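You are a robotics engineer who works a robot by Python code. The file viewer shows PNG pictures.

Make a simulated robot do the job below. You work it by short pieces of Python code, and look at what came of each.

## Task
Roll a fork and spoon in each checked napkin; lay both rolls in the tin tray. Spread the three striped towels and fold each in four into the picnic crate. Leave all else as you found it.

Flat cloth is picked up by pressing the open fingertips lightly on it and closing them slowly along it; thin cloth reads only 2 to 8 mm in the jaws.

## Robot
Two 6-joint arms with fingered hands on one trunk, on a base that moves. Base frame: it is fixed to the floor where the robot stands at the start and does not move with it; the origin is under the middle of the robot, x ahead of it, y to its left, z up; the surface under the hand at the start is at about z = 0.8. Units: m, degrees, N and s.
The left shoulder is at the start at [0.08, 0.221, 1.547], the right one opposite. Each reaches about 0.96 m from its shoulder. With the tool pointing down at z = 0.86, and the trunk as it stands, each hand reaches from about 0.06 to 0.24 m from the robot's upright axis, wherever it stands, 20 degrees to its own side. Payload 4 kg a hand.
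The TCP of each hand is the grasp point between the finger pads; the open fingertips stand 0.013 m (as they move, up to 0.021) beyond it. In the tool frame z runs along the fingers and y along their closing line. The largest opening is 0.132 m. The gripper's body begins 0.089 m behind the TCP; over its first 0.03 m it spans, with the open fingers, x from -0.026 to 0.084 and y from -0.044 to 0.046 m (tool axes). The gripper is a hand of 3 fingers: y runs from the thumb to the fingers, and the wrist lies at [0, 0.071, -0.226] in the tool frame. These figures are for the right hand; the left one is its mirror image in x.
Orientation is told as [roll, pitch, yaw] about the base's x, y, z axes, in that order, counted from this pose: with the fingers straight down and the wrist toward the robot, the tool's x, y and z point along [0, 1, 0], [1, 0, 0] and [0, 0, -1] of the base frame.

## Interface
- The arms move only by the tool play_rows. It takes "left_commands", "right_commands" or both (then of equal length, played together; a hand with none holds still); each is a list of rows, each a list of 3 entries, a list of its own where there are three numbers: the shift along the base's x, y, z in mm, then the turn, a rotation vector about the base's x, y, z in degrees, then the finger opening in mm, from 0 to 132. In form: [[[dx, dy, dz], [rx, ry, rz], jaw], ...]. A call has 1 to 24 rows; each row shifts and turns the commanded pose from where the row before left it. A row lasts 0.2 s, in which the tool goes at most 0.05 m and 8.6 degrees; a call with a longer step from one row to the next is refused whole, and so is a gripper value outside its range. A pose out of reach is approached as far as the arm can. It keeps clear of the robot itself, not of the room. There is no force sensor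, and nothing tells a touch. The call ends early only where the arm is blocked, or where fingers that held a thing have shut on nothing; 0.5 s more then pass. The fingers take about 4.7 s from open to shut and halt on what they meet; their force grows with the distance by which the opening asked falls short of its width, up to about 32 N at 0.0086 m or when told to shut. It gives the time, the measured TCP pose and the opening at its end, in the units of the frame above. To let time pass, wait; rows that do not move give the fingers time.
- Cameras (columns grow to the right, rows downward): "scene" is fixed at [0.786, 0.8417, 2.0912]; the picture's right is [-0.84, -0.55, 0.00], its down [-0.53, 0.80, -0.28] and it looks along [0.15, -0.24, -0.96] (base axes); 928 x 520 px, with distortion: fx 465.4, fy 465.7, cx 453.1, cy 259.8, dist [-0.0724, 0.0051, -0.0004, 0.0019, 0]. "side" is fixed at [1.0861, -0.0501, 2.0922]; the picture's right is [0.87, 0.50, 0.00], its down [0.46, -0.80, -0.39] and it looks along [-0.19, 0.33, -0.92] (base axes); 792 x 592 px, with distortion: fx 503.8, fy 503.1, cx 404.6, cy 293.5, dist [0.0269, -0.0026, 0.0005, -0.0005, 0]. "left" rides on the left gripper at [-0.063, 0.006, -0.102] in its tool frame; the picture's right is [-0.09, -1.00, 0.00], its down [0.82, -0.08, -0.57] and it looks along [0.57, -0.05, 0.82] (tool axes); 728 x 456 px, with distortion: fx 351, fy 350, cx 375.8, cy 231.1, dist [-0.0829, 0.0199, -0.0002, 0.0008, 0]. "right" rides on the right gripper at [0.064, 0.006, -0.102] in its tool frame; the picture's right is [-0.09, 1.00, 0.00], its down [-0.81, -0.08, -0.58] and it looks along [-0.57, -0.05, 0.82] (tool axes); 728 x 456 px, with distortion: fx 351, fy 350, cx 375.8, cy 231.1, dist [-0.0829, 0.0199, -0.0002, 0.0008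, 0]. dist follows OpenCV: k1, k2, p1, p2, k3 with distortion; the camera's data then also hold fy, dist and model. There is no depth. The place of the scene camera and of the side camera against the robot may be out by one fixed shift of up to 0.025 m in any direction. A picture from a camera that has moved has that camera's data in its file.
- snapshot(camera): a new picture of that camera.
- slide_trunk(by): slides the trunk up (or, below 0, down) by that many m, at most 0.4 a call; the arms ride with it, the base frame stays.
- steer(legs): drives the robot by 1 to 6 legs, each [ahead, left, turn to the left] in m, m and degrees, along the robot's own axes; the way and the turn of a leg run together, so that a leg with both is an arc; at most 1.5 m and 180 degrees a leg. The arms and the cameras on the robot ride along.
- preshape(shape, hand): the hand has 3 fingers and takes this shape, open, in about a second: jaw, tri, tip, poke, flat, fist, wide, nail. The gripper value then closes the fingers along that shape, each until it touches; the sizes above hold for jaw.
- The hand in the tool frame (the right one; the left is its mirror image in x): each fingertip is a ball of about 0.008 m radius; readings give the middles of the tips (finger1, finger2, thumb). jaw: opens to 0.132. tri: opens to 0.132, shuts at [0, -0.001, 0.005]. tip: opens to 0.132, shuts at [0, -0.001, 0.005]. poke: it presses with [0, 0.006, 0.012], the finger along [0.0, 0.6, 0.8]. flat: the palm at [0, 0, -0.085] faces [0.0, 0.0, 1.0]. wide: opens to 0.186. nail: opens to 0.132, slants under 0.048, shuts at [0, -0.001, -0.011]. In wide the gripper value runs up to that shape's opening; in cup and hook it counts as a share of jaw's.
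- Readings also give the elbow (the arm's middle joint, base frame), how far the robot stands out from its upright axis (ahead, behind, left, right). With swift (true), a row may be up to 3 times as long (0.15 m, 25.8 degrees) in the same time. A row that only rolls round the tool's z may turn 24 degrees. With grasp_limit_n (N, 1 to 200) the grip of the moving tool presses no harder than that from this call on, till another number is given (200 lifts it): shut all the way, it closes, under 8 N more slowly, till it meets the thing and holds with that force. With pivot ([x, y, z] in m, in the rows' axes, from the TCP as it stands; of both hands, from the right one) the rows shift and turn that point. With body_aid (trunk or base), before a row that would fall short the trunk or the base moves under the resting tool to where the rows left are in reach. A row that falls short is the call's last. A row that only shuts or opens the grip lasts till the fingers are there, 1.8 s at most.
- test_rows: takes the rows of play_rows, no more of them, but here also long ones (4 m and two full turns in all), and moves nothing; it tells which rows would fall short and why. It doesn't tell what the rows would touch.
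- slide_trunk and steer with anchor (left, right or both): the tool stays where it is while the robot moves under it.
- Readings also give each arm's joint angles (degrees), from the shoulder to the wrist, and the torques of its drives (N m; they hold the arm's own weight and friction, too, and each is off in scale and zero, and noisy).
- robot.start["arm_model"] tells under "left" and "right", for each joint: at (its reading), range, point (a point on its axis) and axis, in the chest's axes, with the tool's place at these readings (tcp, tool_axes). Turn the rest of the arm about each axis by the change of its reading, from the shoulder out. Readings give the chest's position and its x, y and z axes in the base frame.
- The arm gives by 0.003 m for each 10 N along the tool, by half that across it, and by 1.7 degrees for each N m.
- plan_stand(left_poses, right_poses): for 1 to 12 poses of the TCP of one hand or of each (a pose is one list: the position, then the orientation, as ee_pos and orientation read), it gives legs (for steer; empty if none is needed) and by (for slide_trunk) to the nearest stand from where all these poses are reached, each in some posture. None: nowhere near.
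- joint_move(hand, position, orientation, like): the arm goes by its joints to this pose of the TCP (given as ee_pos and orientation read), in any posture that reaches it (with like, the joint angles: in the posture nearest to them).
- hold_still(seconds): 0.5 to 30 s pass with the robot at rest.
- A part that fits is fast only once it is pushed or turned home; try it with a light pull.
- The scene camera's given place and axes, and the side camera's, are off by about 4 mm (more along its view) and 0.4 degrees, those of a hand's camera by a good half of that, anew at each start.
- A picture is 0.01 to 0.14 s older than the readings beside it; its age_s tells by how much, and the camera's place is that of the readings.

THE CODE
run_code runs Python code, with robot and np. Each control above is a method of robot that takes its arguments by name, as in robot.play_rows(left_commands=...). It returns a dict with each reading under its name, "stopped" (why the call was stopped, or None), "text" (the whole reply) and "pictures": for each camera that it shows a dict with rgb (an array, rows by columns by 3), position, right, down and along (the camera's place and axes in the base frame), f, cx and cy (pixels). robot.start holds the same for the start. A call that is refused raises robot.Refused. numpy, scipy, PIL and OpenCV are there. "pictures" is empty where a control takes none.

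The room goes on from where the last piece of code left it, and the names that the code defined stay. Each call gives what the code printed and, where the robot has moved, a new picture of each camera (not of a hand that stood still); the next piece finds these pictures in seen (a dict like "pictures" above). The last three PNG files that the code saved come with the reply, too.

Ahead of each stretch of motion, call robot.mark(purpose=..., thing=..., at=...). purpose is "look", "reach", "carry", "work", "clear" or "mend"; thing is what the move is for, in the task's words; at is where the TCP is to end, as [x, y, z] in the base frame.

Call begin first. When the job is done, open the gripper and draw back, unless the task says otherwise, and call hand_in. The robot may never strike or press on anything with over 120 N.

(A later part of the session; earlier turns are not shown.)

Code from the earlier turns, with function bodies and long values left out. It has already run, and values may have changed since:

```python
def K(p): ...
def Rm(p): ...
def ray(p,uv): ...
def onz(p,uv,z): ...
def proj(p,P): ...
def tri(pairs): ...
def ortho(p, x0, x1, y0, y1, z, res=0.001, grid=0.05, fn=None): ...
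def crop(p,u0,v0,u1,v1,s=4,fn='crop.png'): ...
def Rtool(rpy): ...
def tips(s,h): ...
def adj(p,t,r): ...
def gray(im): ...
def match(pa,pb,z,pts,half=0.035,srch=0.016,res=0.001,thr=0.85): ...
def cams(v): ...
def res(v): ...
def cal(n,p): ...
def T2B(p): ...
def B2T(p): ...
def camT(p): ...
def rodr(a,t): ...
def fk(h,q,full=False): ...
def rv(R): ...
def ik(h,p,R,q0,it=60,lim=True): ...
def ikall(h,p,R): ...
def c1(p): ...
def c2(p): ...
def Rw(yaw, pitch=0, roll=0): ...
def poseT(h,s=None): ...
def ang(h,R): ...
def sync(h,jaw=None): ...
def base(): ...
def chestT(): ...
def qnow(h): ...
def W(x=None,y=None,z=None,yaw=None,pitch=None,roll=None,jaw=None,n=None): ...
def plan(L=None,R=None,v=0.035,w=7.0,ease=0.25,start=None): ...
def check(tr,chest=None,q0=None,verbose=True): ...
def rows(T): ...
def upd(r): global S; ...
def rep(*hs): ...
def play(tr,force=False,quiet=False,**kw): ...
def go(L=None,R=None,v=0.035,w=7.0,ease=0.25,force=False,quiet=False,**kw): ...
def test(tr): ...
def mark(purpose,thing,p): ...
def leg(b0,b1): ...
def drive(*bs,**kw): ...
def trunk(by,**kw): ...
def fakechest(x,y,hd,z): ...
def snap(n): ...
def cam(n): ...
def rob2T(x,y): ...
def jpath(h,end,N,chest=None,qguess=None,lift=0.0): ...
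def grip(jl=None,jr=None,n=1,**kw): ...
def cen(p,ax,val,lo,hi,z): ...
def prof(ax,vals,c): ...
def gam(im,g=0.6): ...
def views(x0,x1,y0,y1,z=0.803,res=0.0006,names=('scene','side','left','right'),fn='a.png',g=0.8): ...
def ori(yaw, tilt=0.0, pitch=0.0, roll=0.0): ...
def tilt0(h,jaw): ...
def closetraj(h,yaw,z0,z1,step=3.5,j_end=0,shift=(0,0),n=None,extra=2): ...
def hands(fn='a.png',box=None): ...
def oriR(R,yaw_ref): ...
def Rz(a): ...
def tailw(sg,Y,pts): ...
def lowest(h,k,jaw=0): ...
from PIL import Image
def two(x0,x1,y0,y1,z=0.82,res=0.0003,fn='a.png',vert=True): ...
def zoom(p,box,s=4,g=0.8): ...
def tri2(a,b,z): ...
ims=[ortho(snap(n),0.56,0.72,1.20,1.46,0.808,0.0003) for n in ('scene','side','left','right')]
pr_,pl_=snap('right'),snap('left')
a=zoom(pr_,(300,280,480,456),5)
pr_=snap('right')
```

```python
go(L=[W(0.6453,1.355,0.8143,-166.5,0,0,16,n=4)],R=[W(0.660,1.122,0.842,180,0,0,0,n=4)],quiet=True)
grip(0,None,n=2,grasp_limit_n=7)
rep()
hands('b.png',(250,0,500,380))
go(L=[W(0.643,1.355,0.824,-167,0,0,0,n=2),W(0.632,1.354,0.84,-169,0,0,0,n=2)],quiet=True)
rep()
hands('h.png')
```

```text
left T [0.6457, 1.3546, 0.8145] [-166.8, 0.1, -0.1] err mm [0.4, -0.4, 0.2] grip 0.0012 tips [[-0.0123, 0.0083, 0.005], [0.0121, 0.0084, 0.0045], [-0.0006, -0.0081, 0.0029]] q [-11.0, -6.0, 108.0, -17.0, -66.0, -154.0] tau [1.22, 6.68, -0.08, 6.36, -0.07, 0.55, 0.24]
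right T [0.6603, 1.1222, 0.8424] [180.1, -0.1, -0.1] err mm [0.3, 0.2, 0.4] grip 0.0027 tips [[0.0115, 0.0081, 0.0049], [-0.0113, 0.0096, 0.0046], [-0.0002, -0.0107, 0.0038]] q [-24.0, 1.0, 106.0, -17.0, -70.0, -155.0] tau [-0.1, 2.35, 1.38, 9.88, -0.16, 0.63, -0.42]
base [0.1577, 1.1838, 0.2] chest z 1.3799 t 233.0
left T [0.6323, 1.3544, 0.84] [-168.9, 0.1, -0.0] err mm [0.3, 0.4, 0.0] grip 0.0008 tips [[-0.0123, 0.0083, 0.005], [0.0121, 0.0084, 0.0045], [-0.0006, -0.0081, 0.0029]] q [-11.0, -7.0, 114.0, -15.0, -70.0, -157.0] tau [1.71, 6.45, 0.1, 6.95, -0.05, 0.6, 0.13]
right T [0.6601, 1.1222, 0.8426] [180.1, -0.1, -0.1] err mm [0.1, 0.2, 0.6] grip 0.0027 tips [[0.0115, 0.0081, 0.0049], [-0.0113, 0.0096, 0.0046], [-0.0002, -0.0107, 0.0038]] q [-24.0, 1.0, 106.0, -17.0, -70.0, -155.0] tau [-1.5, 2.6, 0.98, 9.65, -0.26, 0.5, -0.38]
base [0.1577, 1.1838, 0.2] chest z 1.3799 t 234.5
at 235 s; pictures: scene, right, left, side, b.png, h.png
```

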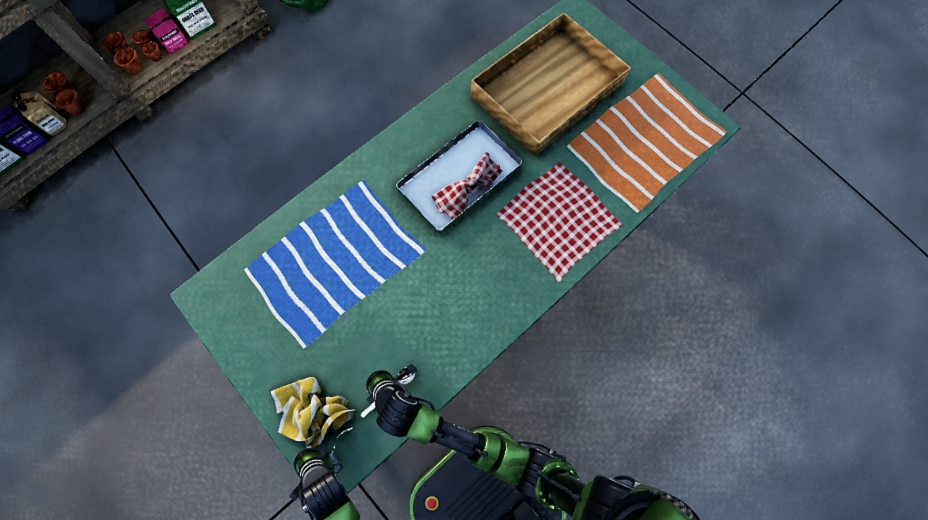

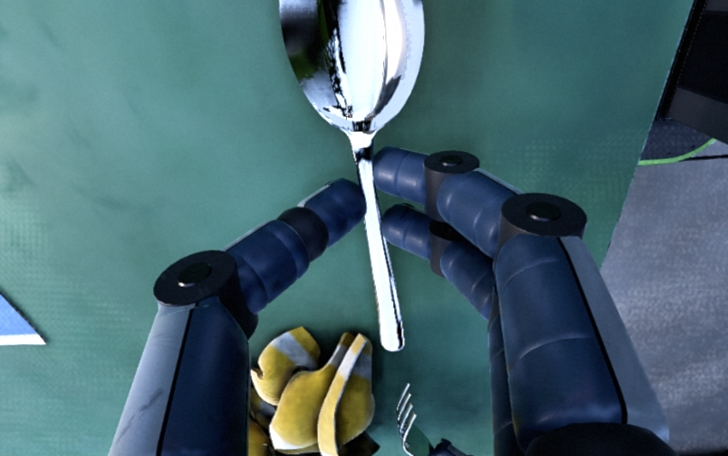

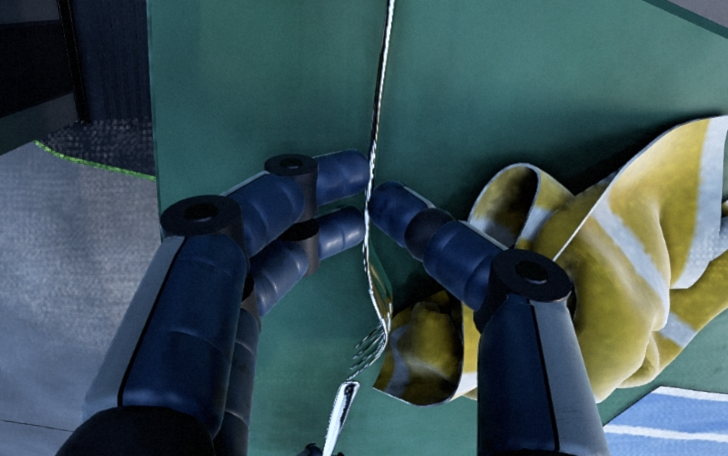

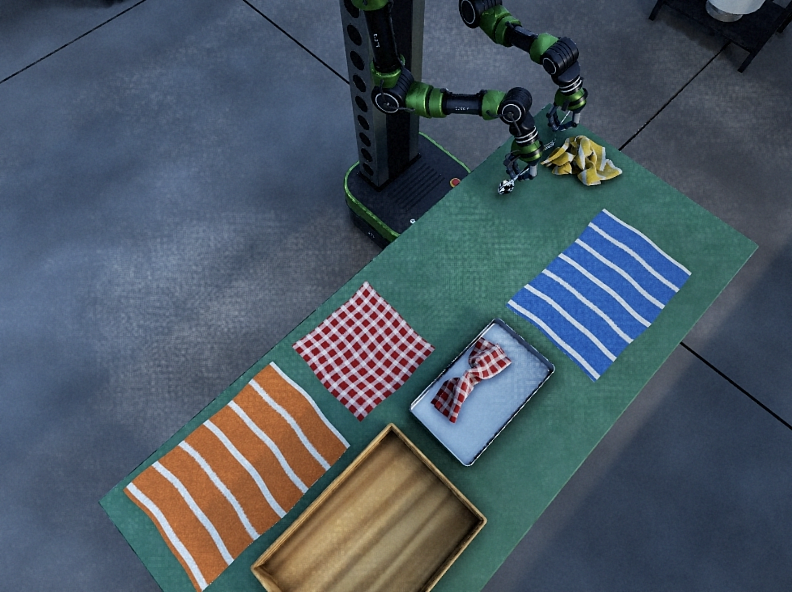

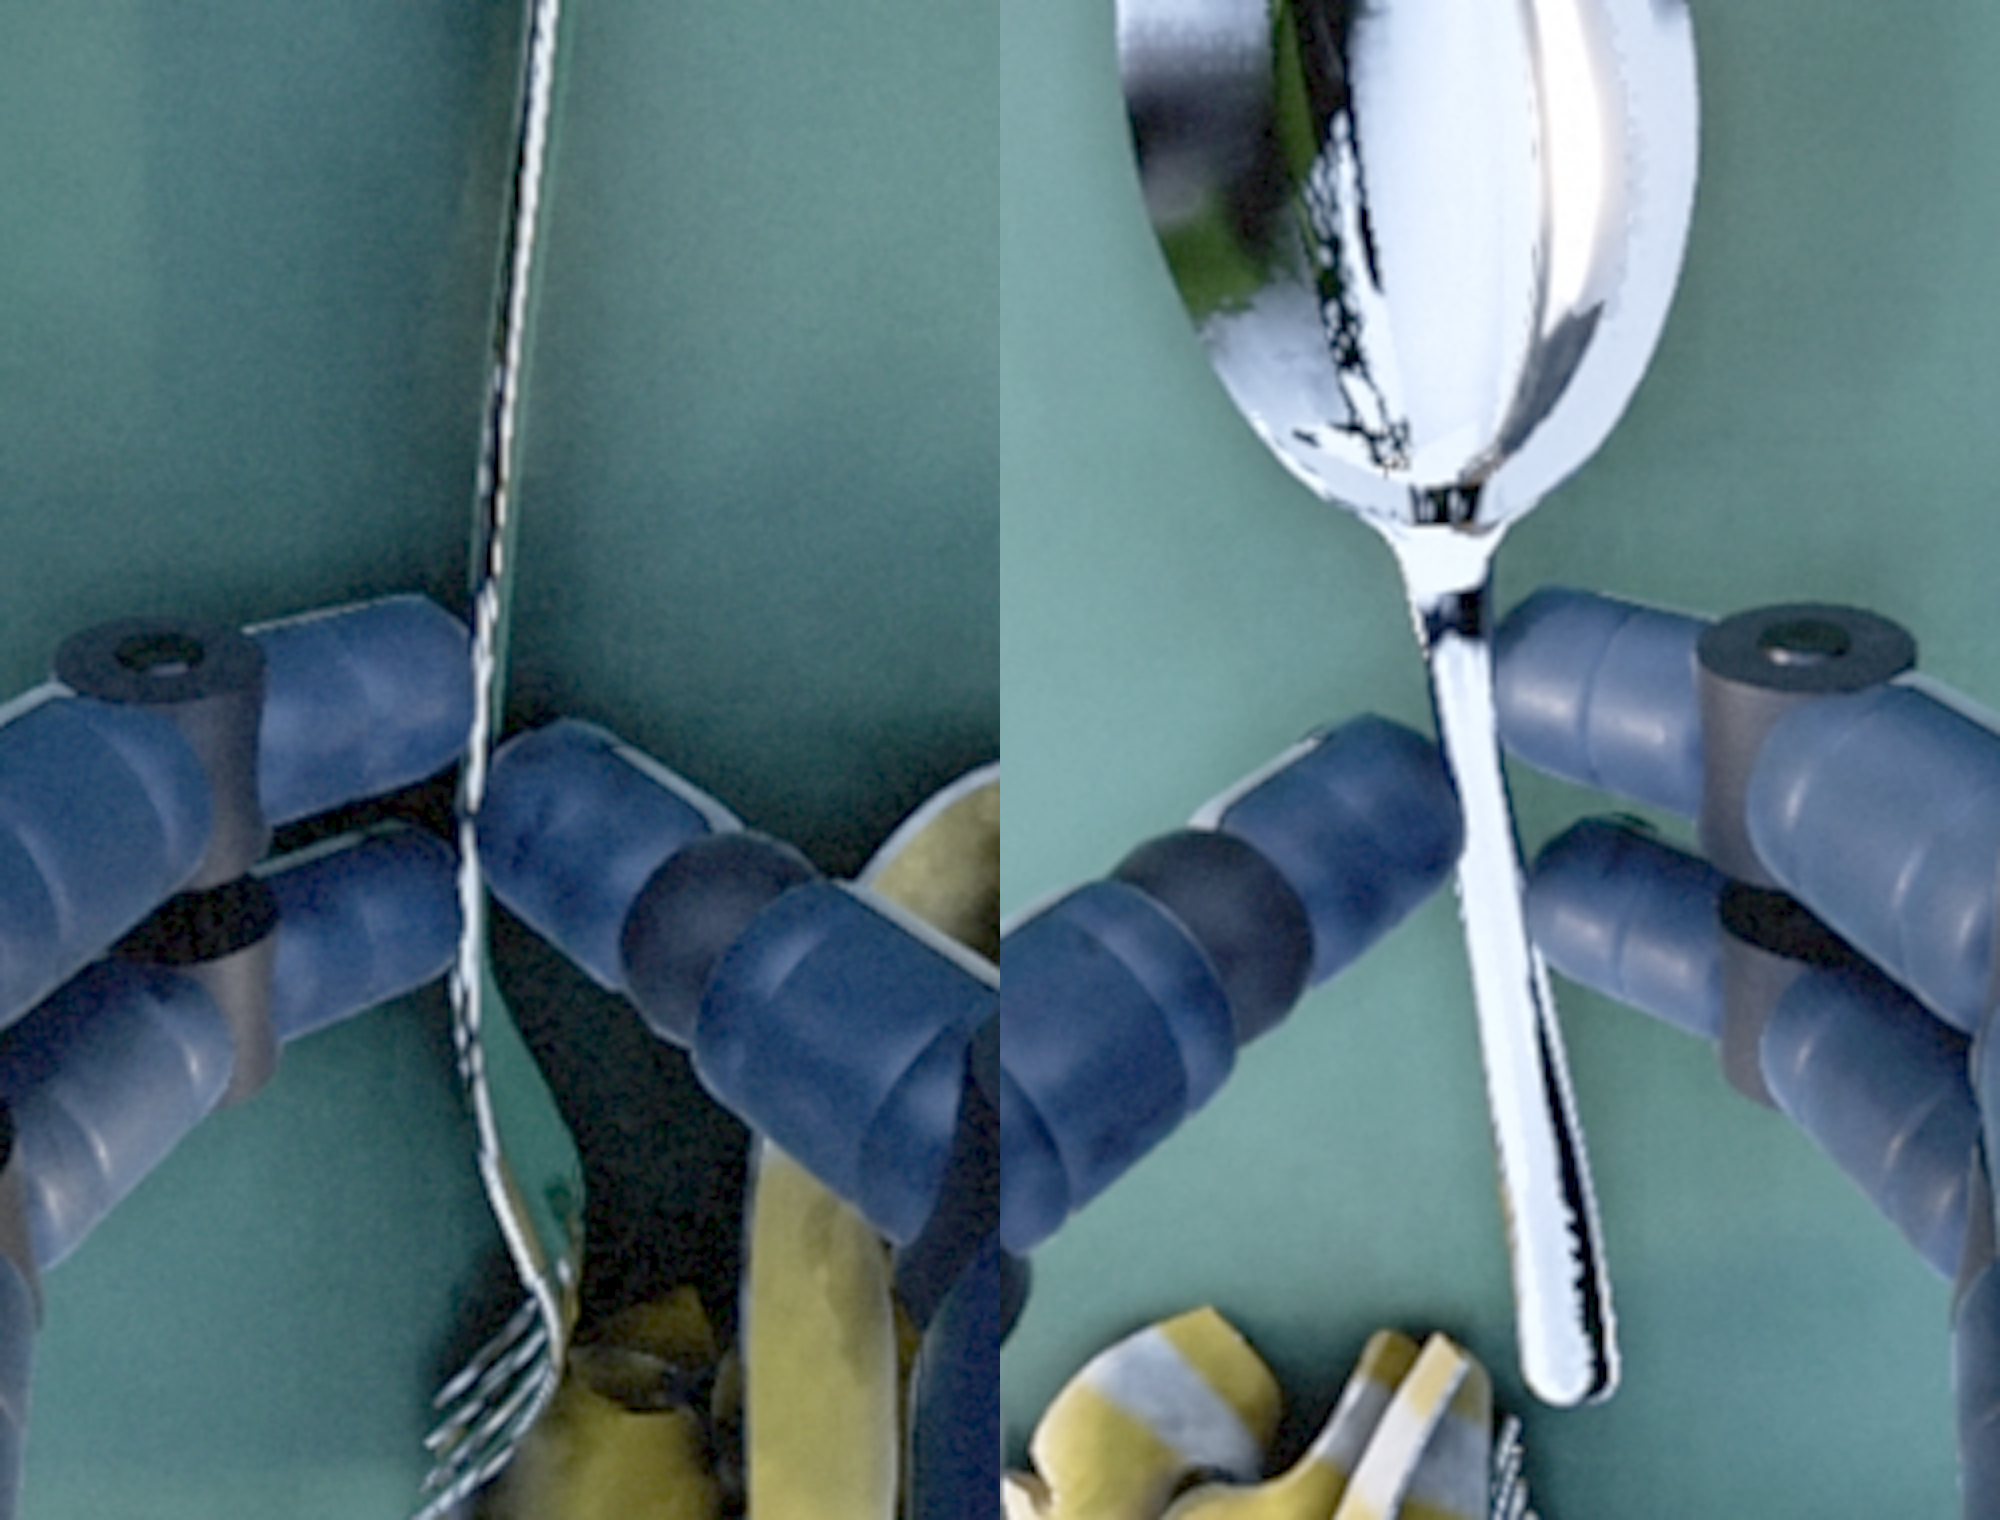

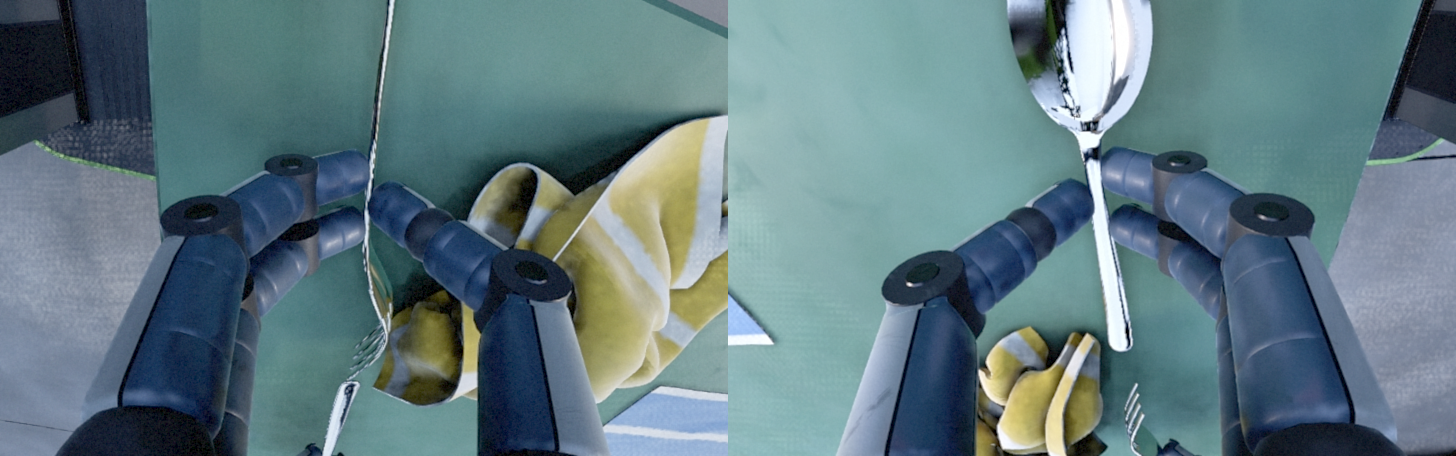

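```python
mark('carry','fork and spoon',(0.68,0.43,0.82))
drive((0.185,0.485,0))
rep()
hands('h.png')
two(0.55,0.87,0.28,0.60,0.801,0.0005,vert=False)
```

```text
left T [0.656, 0.6307, 0.8402] [-170.5, 0.1, -0.0] err mm [0.0, 0.0, 0.0] grip 0.0004 tips [[-0.0123, 0.0083, 0.005], [0.0113, 0.0069, 0.005], [0.0006, -0.0078, 0.0044]] q [-11.0, -7.0, 114.0, -15.0, -70.0, -157.0] tau [1.05, 6.26, 0.44, 7.43, -0.06, 0.54, 0.23]
right T [0.6774, 0.3981, 0.8419] [178.4, -0.1, -0.0] err mm [0.0, 0.0, 0.0] grip 0.0031 tips [[0.0115, 0.0081, 0.0049], [-0.0113, 0.0096, 0.0046], [-0.0002, -0.0107, 0.0038]] q [-24.0, 1.0, 106.0, -17.0, -70.0, -155.0] tau [-0.46, 2.26, 1.49, 9.49, -0.04, 0.48, -0.37]
base [0.1775, 0.4724, -1.4] chest z 1.3799 t 238.9
at 239 s; pictures: scene, right, left, side, h.png, a.png
```

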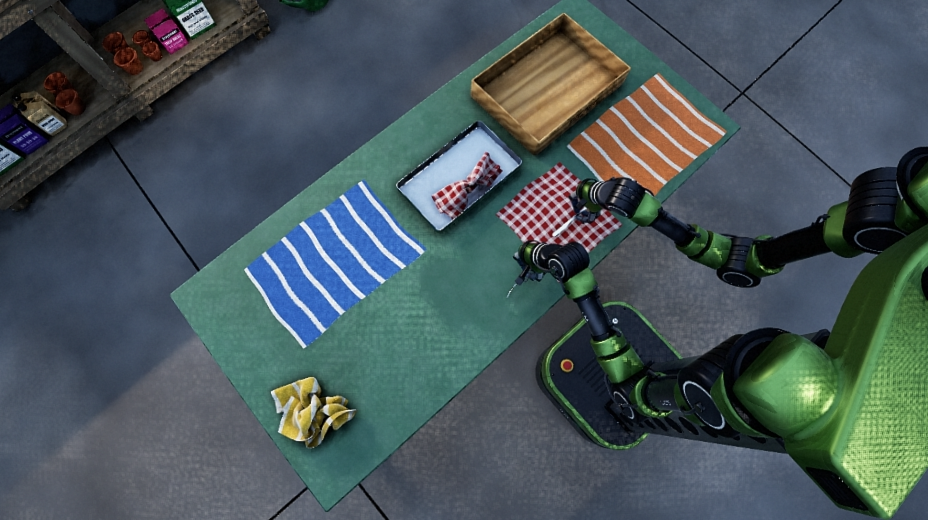

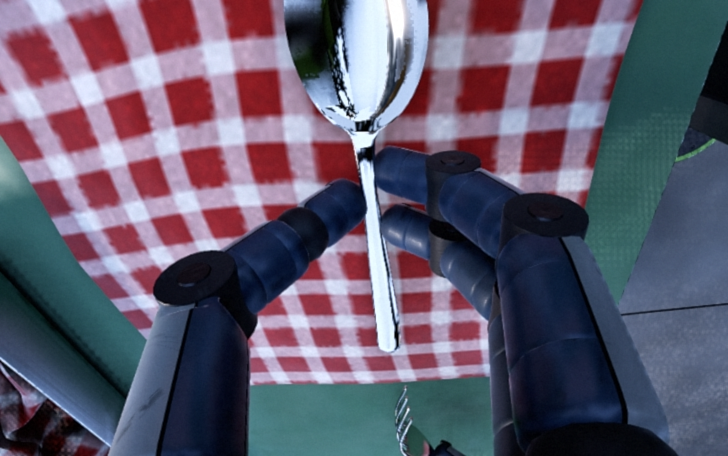

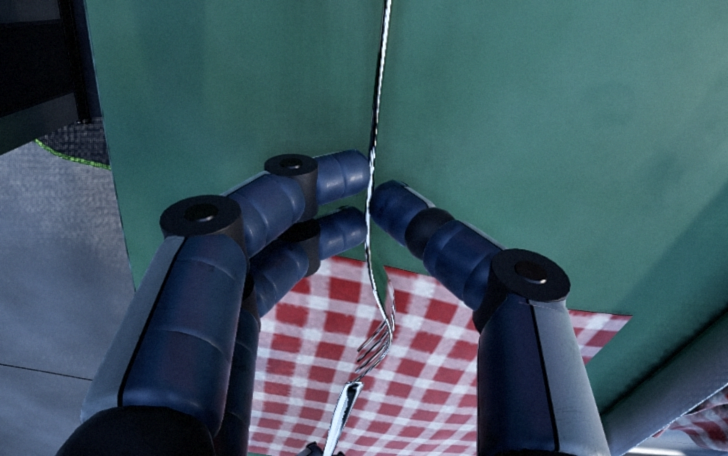

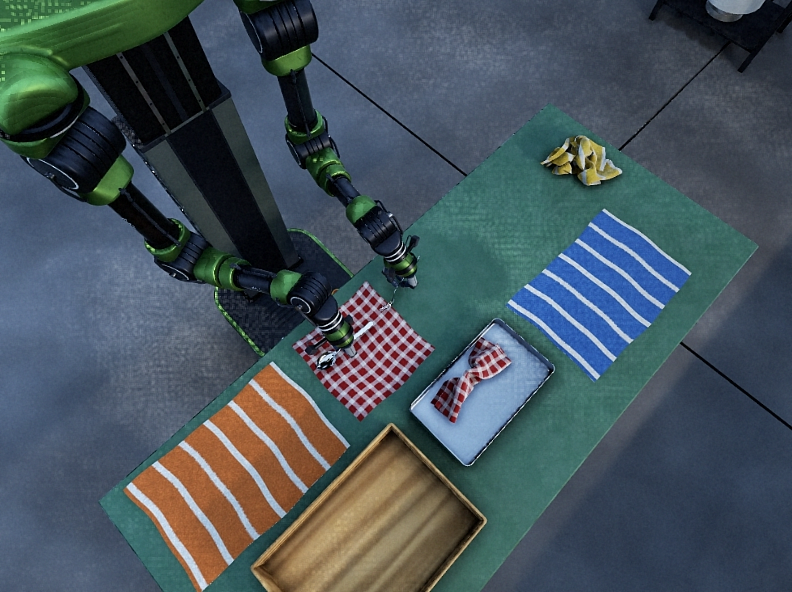

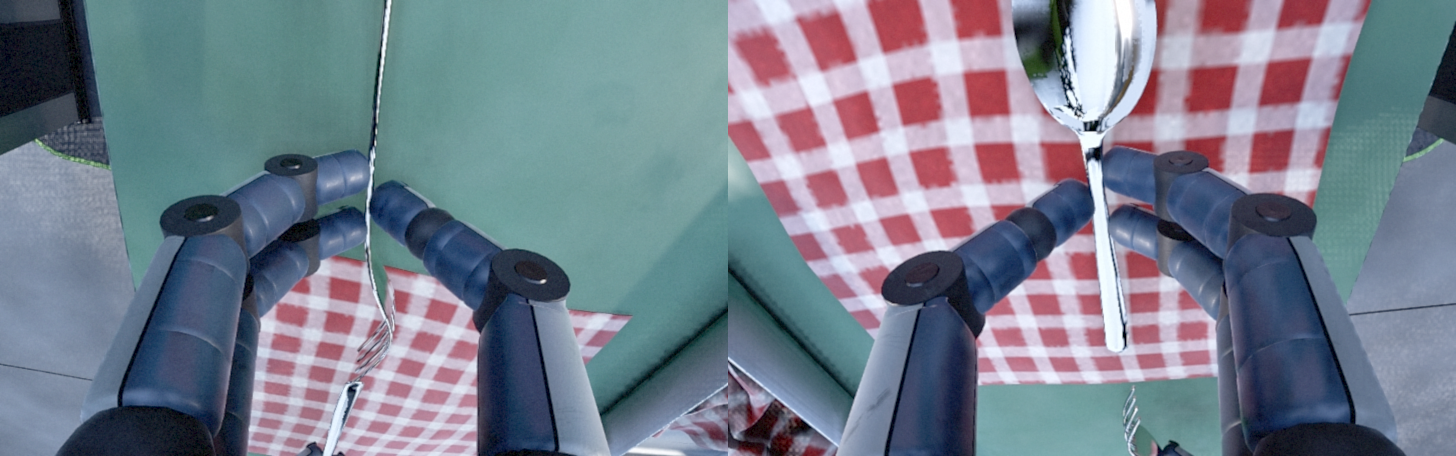

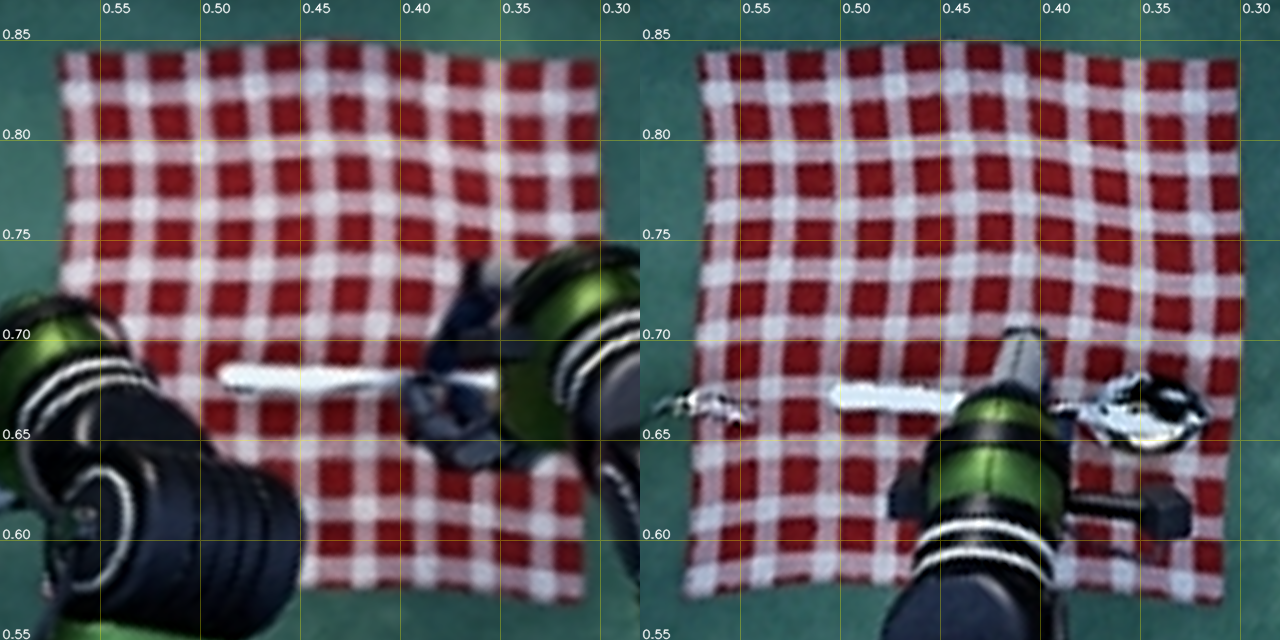

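```python
go(L=[W(0.660,0.645,0.86,-172,2,0,0,n=3),W(0.660,0.645,0.862,-172,3,0,0,n=2)],R=[W(0.683,0.428,0.830,179.5,0,0,0,n=3),W(0.684,0.434,0.8193,179.5,0,0,0,n=2)],quiet=True)
mark('clear','spoon',(0.62,0.30,0.875))
go(R=[W(jaw=24,n=3),W(jaw=24,n=1),W(0.684,0.432,0.848,179.5,0,0,30,n=2)],ease=0,quiet=True)
mark('carry','fork',(0.686,0.443,0.8305))
go(L=[W(0.672,0.56,0.866,-178,12,0,0),W(0.685,0.447,0.856,-184,24,0,0)],R=[W(0.655,0.36,0.875,174,0,0,36),W(0.615,0.285,0.88,166,0,0,38)],v=0.025)
rep()
a=ortho(snap('left'),0.63,0.74,0.32,0.56,0.815,0.00025); b=ortho(snap('right'),0.63,0.74,0.32,0.56,0.812,0.00025); c=ortho(snap('side'),0.63,0.74,0.32,0.56,0.812,0.00025)
Image.fromarray(np.vstack([a,b,c])).save('a.png')
```

```text
left 10 rows err 0.0001 margin [80.0, 62.0, 32.0, 153.0, 26.0, 9.0] maxstep 5.0 end [-27.0, 21.0, 83.0, -5.0, -89.0, -156.0]
right 10 rows err 0.0001 margin [79.0, 56.0, 23.0, 146.0, 38.0, 15.0] maxstep 4.0 end [-11.0, -10.0, 124.0, -16.0, -76.0, -157.0]
arm gap (axes) 0.178
left T [0.6847, 0.4464, 0.8559] [-184.1, 24.0, -0.1] err mm [-0.3, -0.6, -0.1] grip 0.0004 tips [[-0.0123, 0.0083, 0.005], [0.0113, 0.0069, 0.005], [0.0006, -0.0078, 0.0044]] q [-27.0, 20.0, 84.0, -5.0, -89.0, -156.0] tau [1.3, 14.0, 0.4, 6.86, 0.27, 0.3, 0.19]
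right T [0.6149, 0.2855, 0.8804] [166.1, -0.1, 0.3] err mm [-0.1, 0.5, 0.4] grip 0.0351 tips [[0.0118, 0.0271, 0.005], [-0.0122, 0.0267, 0.0062], [0.0004, -0.027, 0.0051]] q [-11.0, -11.0, 124.0, -15.0, -76.0, -158.0] tau [0.17, 0.11, 1.52, 10.07, -0.15, 0.34, -0.41]
base [0.1775, 0.4724, -1.4] chest z 1.3799 t 245.9
at 246 s; pictures: scene, right, left, side, a.png
```

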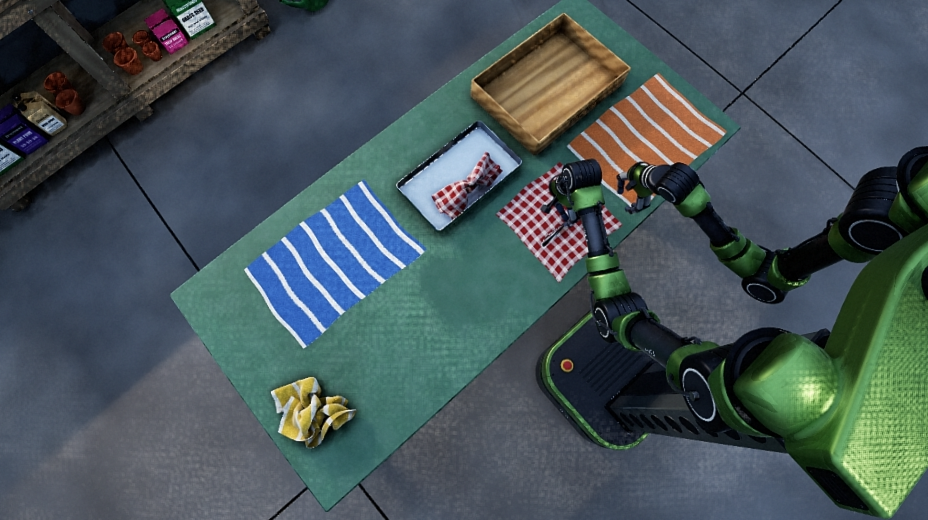

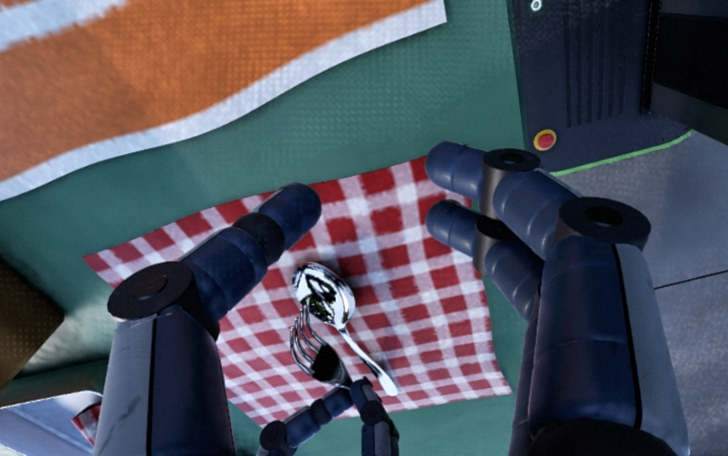

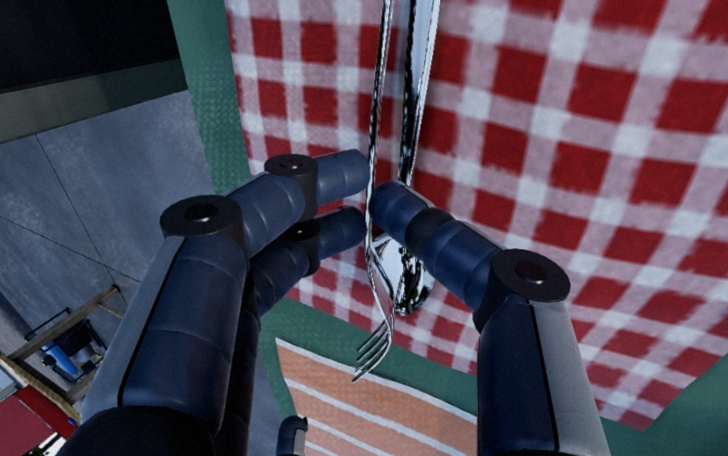

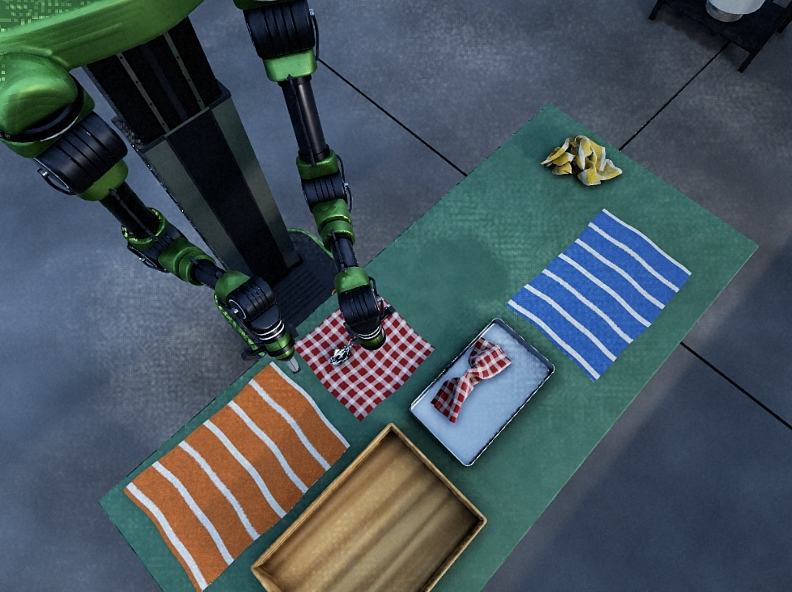

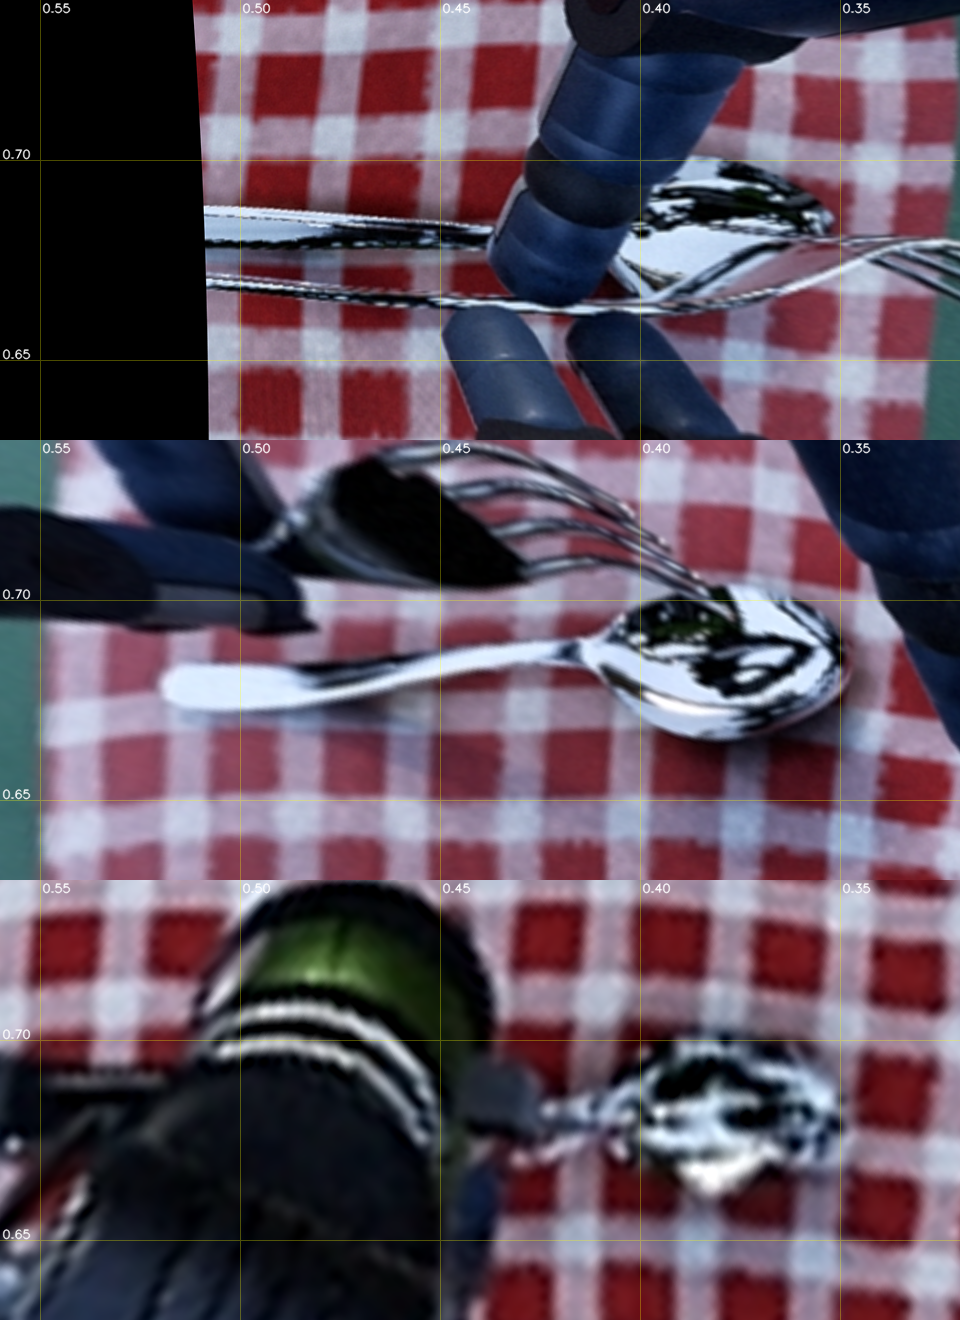

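```python
pl_,pr_=snap('left'),snap('right')
a=zoom(pl_,(335,280,415,390),9); b=zoom(pr_,(275,290,355,400),9)
Image.fromarray(np.hstack([a,b])).save('a.png')
```

```text
at 246 s; pictures: a.png
```

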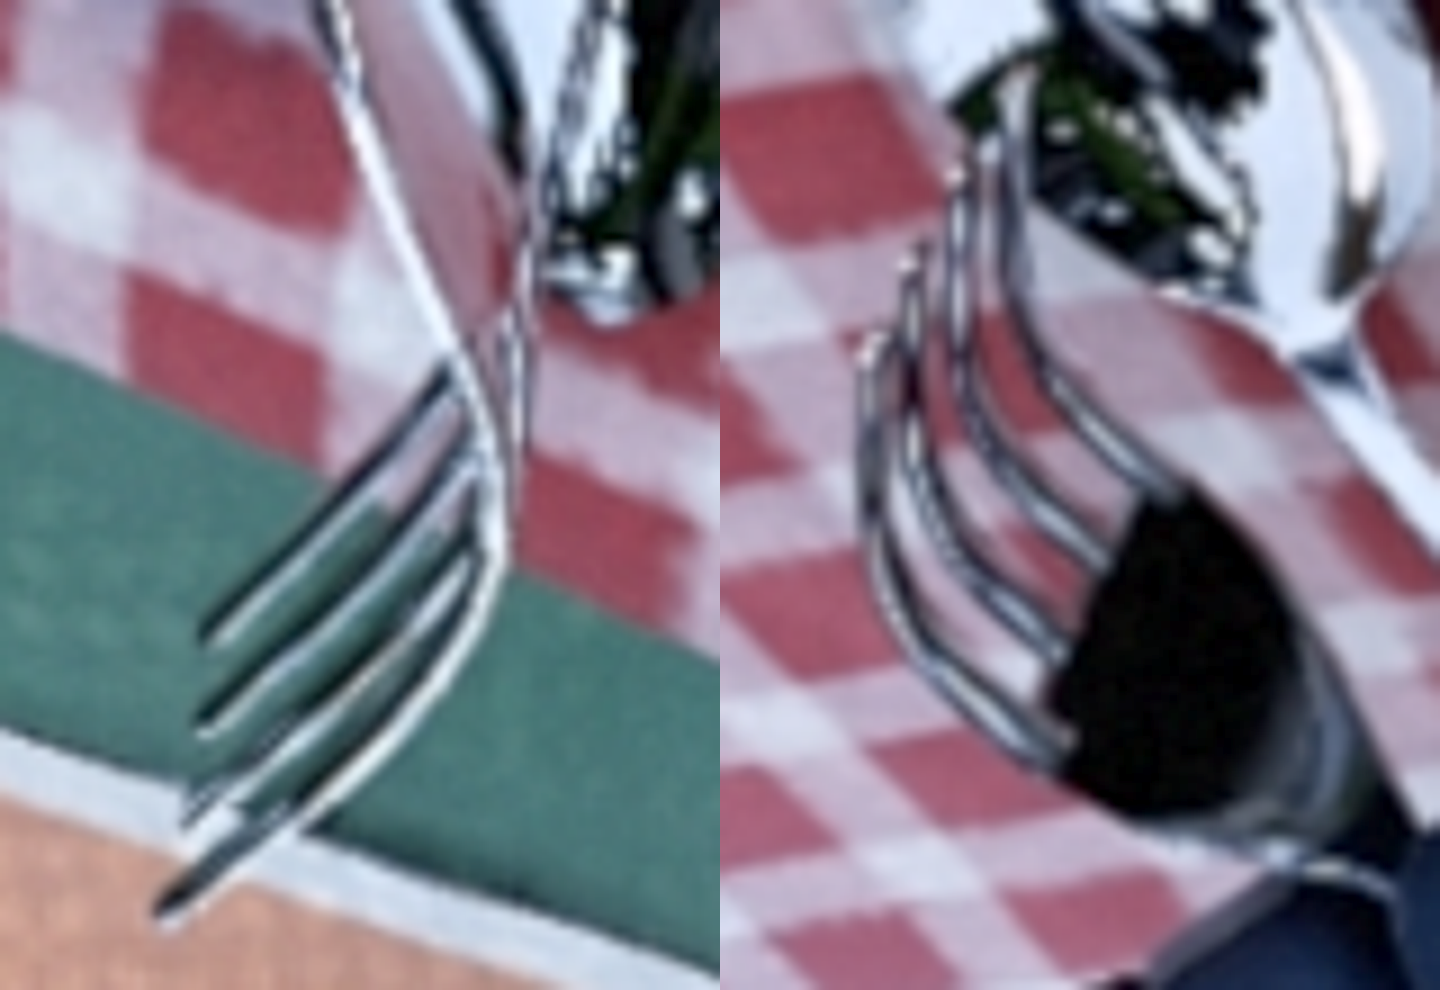

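```python
fl=lambda u,v:(335+u/9-0.5,280+v/9-0.5); fr=lambda u,v:(275+(u-720)/9-0.5,290+v/9-0.5)
for a,b in (((205,640),(1025,65)),((200,735),(965,160)),((188,825),(915,248)),((162,918),(872,338)),((535,215),(1190,490)),((490,440),(1062,770))):
    print(np.round(tri([(pl_,fl(*a)),(pr_,fr(*b))])[0],4), np.round(tri([(pl_,fl(*a)),(pr_,fr(*b))])[1],4))
```

```text
[0.6732 0.3468 0.8456] [0.0019 0.0019]
[0.6762 0.3472 0.8521] [0.0021 0.0021]
[0.6784 0.3475 0.8581] [0.0022 0.0022]
[0.6799 0.3477 0.8642] [0.0023 0.0023]
[0.6873 0.3917 0.8426] [0.0024 0.0024]
[0.694  0.3957 0.8611] [0.0002 0.0002]
at 246 s; pictures: none, as the robot has not moved
```

```python
go(L=[W(0.6845,0.4405,0.8305,-184,24,0,0,n=4)],quiet=True)
rep()
mark('clear','fork',(0.66,0.47,0.875))
go(L=[W(z=0.8312,jaw=22,n=3),W(jaw=22,n=2),W(0.688,0.445,0.86,-183,20,0,30,n=3),W(0.655,0.485,0.872,-181,8,0,36,n=3)],ease=0,quiet=True)
rep()
ims=[ortho(snap(n),0.55,0.76,0.29,0.59,0.808,0.00035) for n in ('left','right','scene','side')]
Image.fromarray(np.vstack([np.hstack(ims[:2]),np.hstack(ims[2:])])).save('a.png')
```

```text
left T [0.6843, 0.4401, 0.8305] [-184.1, 24.0, -0.1] err mm [-0.2, -0.4, 0.0] grip 0.0 tips [[-0.0123, 0.0083, 0.005], [0.0119, 0.008, 0.0052], [0.0006, -0.0078, 0.0044]] q [-28.0, 20.0, 80.0, -5.0, -85.0, -155.0] tau [1.77, 14.67, -0.14, 6.01, 0.18, 0.34, 0.11]
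right T [0.6149, 0.2855, 0.8804] [166.1, 0.0, 0.2] err mm [-0.1, 0.5, 0.4] grip 0.0351 tips [[0.0118, 0.0271, 0.005], [-0.0122, 0.0267, 0.0062], [0.0004, -0.027, 0.0051]] q [-11.0, -11.0, 124.0, -15.0, -76.0, -158.0] tau [0.06, -0.85, 0.65, 8.88, -0.11, 0.44, -0.36]
base [0.1775, 0.4724, -1.4] chest z 1.3799 t 247.6
left T [0.655, 0.4847, 0.8719] [-181.1, 8.0, 0.2] err mm [-0.0, -0.3, -0.1] grip 0.0359 tips [[-0.0121, 0.0257, 0.0053], [0.0122, 0.026, 0.0065], [0.0002, -0.0272, 0.0047]] q [-29.0, 6.0, 106.0, -15.0, -84.0, -153.0] tau [1.79, 10.13, 0.64, 6.47, 0.09, 0.57, 0.13]
right T [0.615, 0.2856, 0.8803] [166.1, 0.0, 0.2] err mm [0.0, 0.6, 0.3] grip 0.0351 tips [[0.0118, 0.0271, 0.005], [-0.0122, 0.0267, 0.0062], [0.0004, -0.027, 0.0051]] q [-11.0, -11.0, 124.0, -15.0, -76.0, -158.0] tau [-0.58, -0.12, 1.92, 8.21, -0.11, 0.51, -0.48]
base [0.1774, 0.4725, -1.4] chest z 1.3799 t 251.2
at 251 s; pictures: scene, left, side, a.png
```

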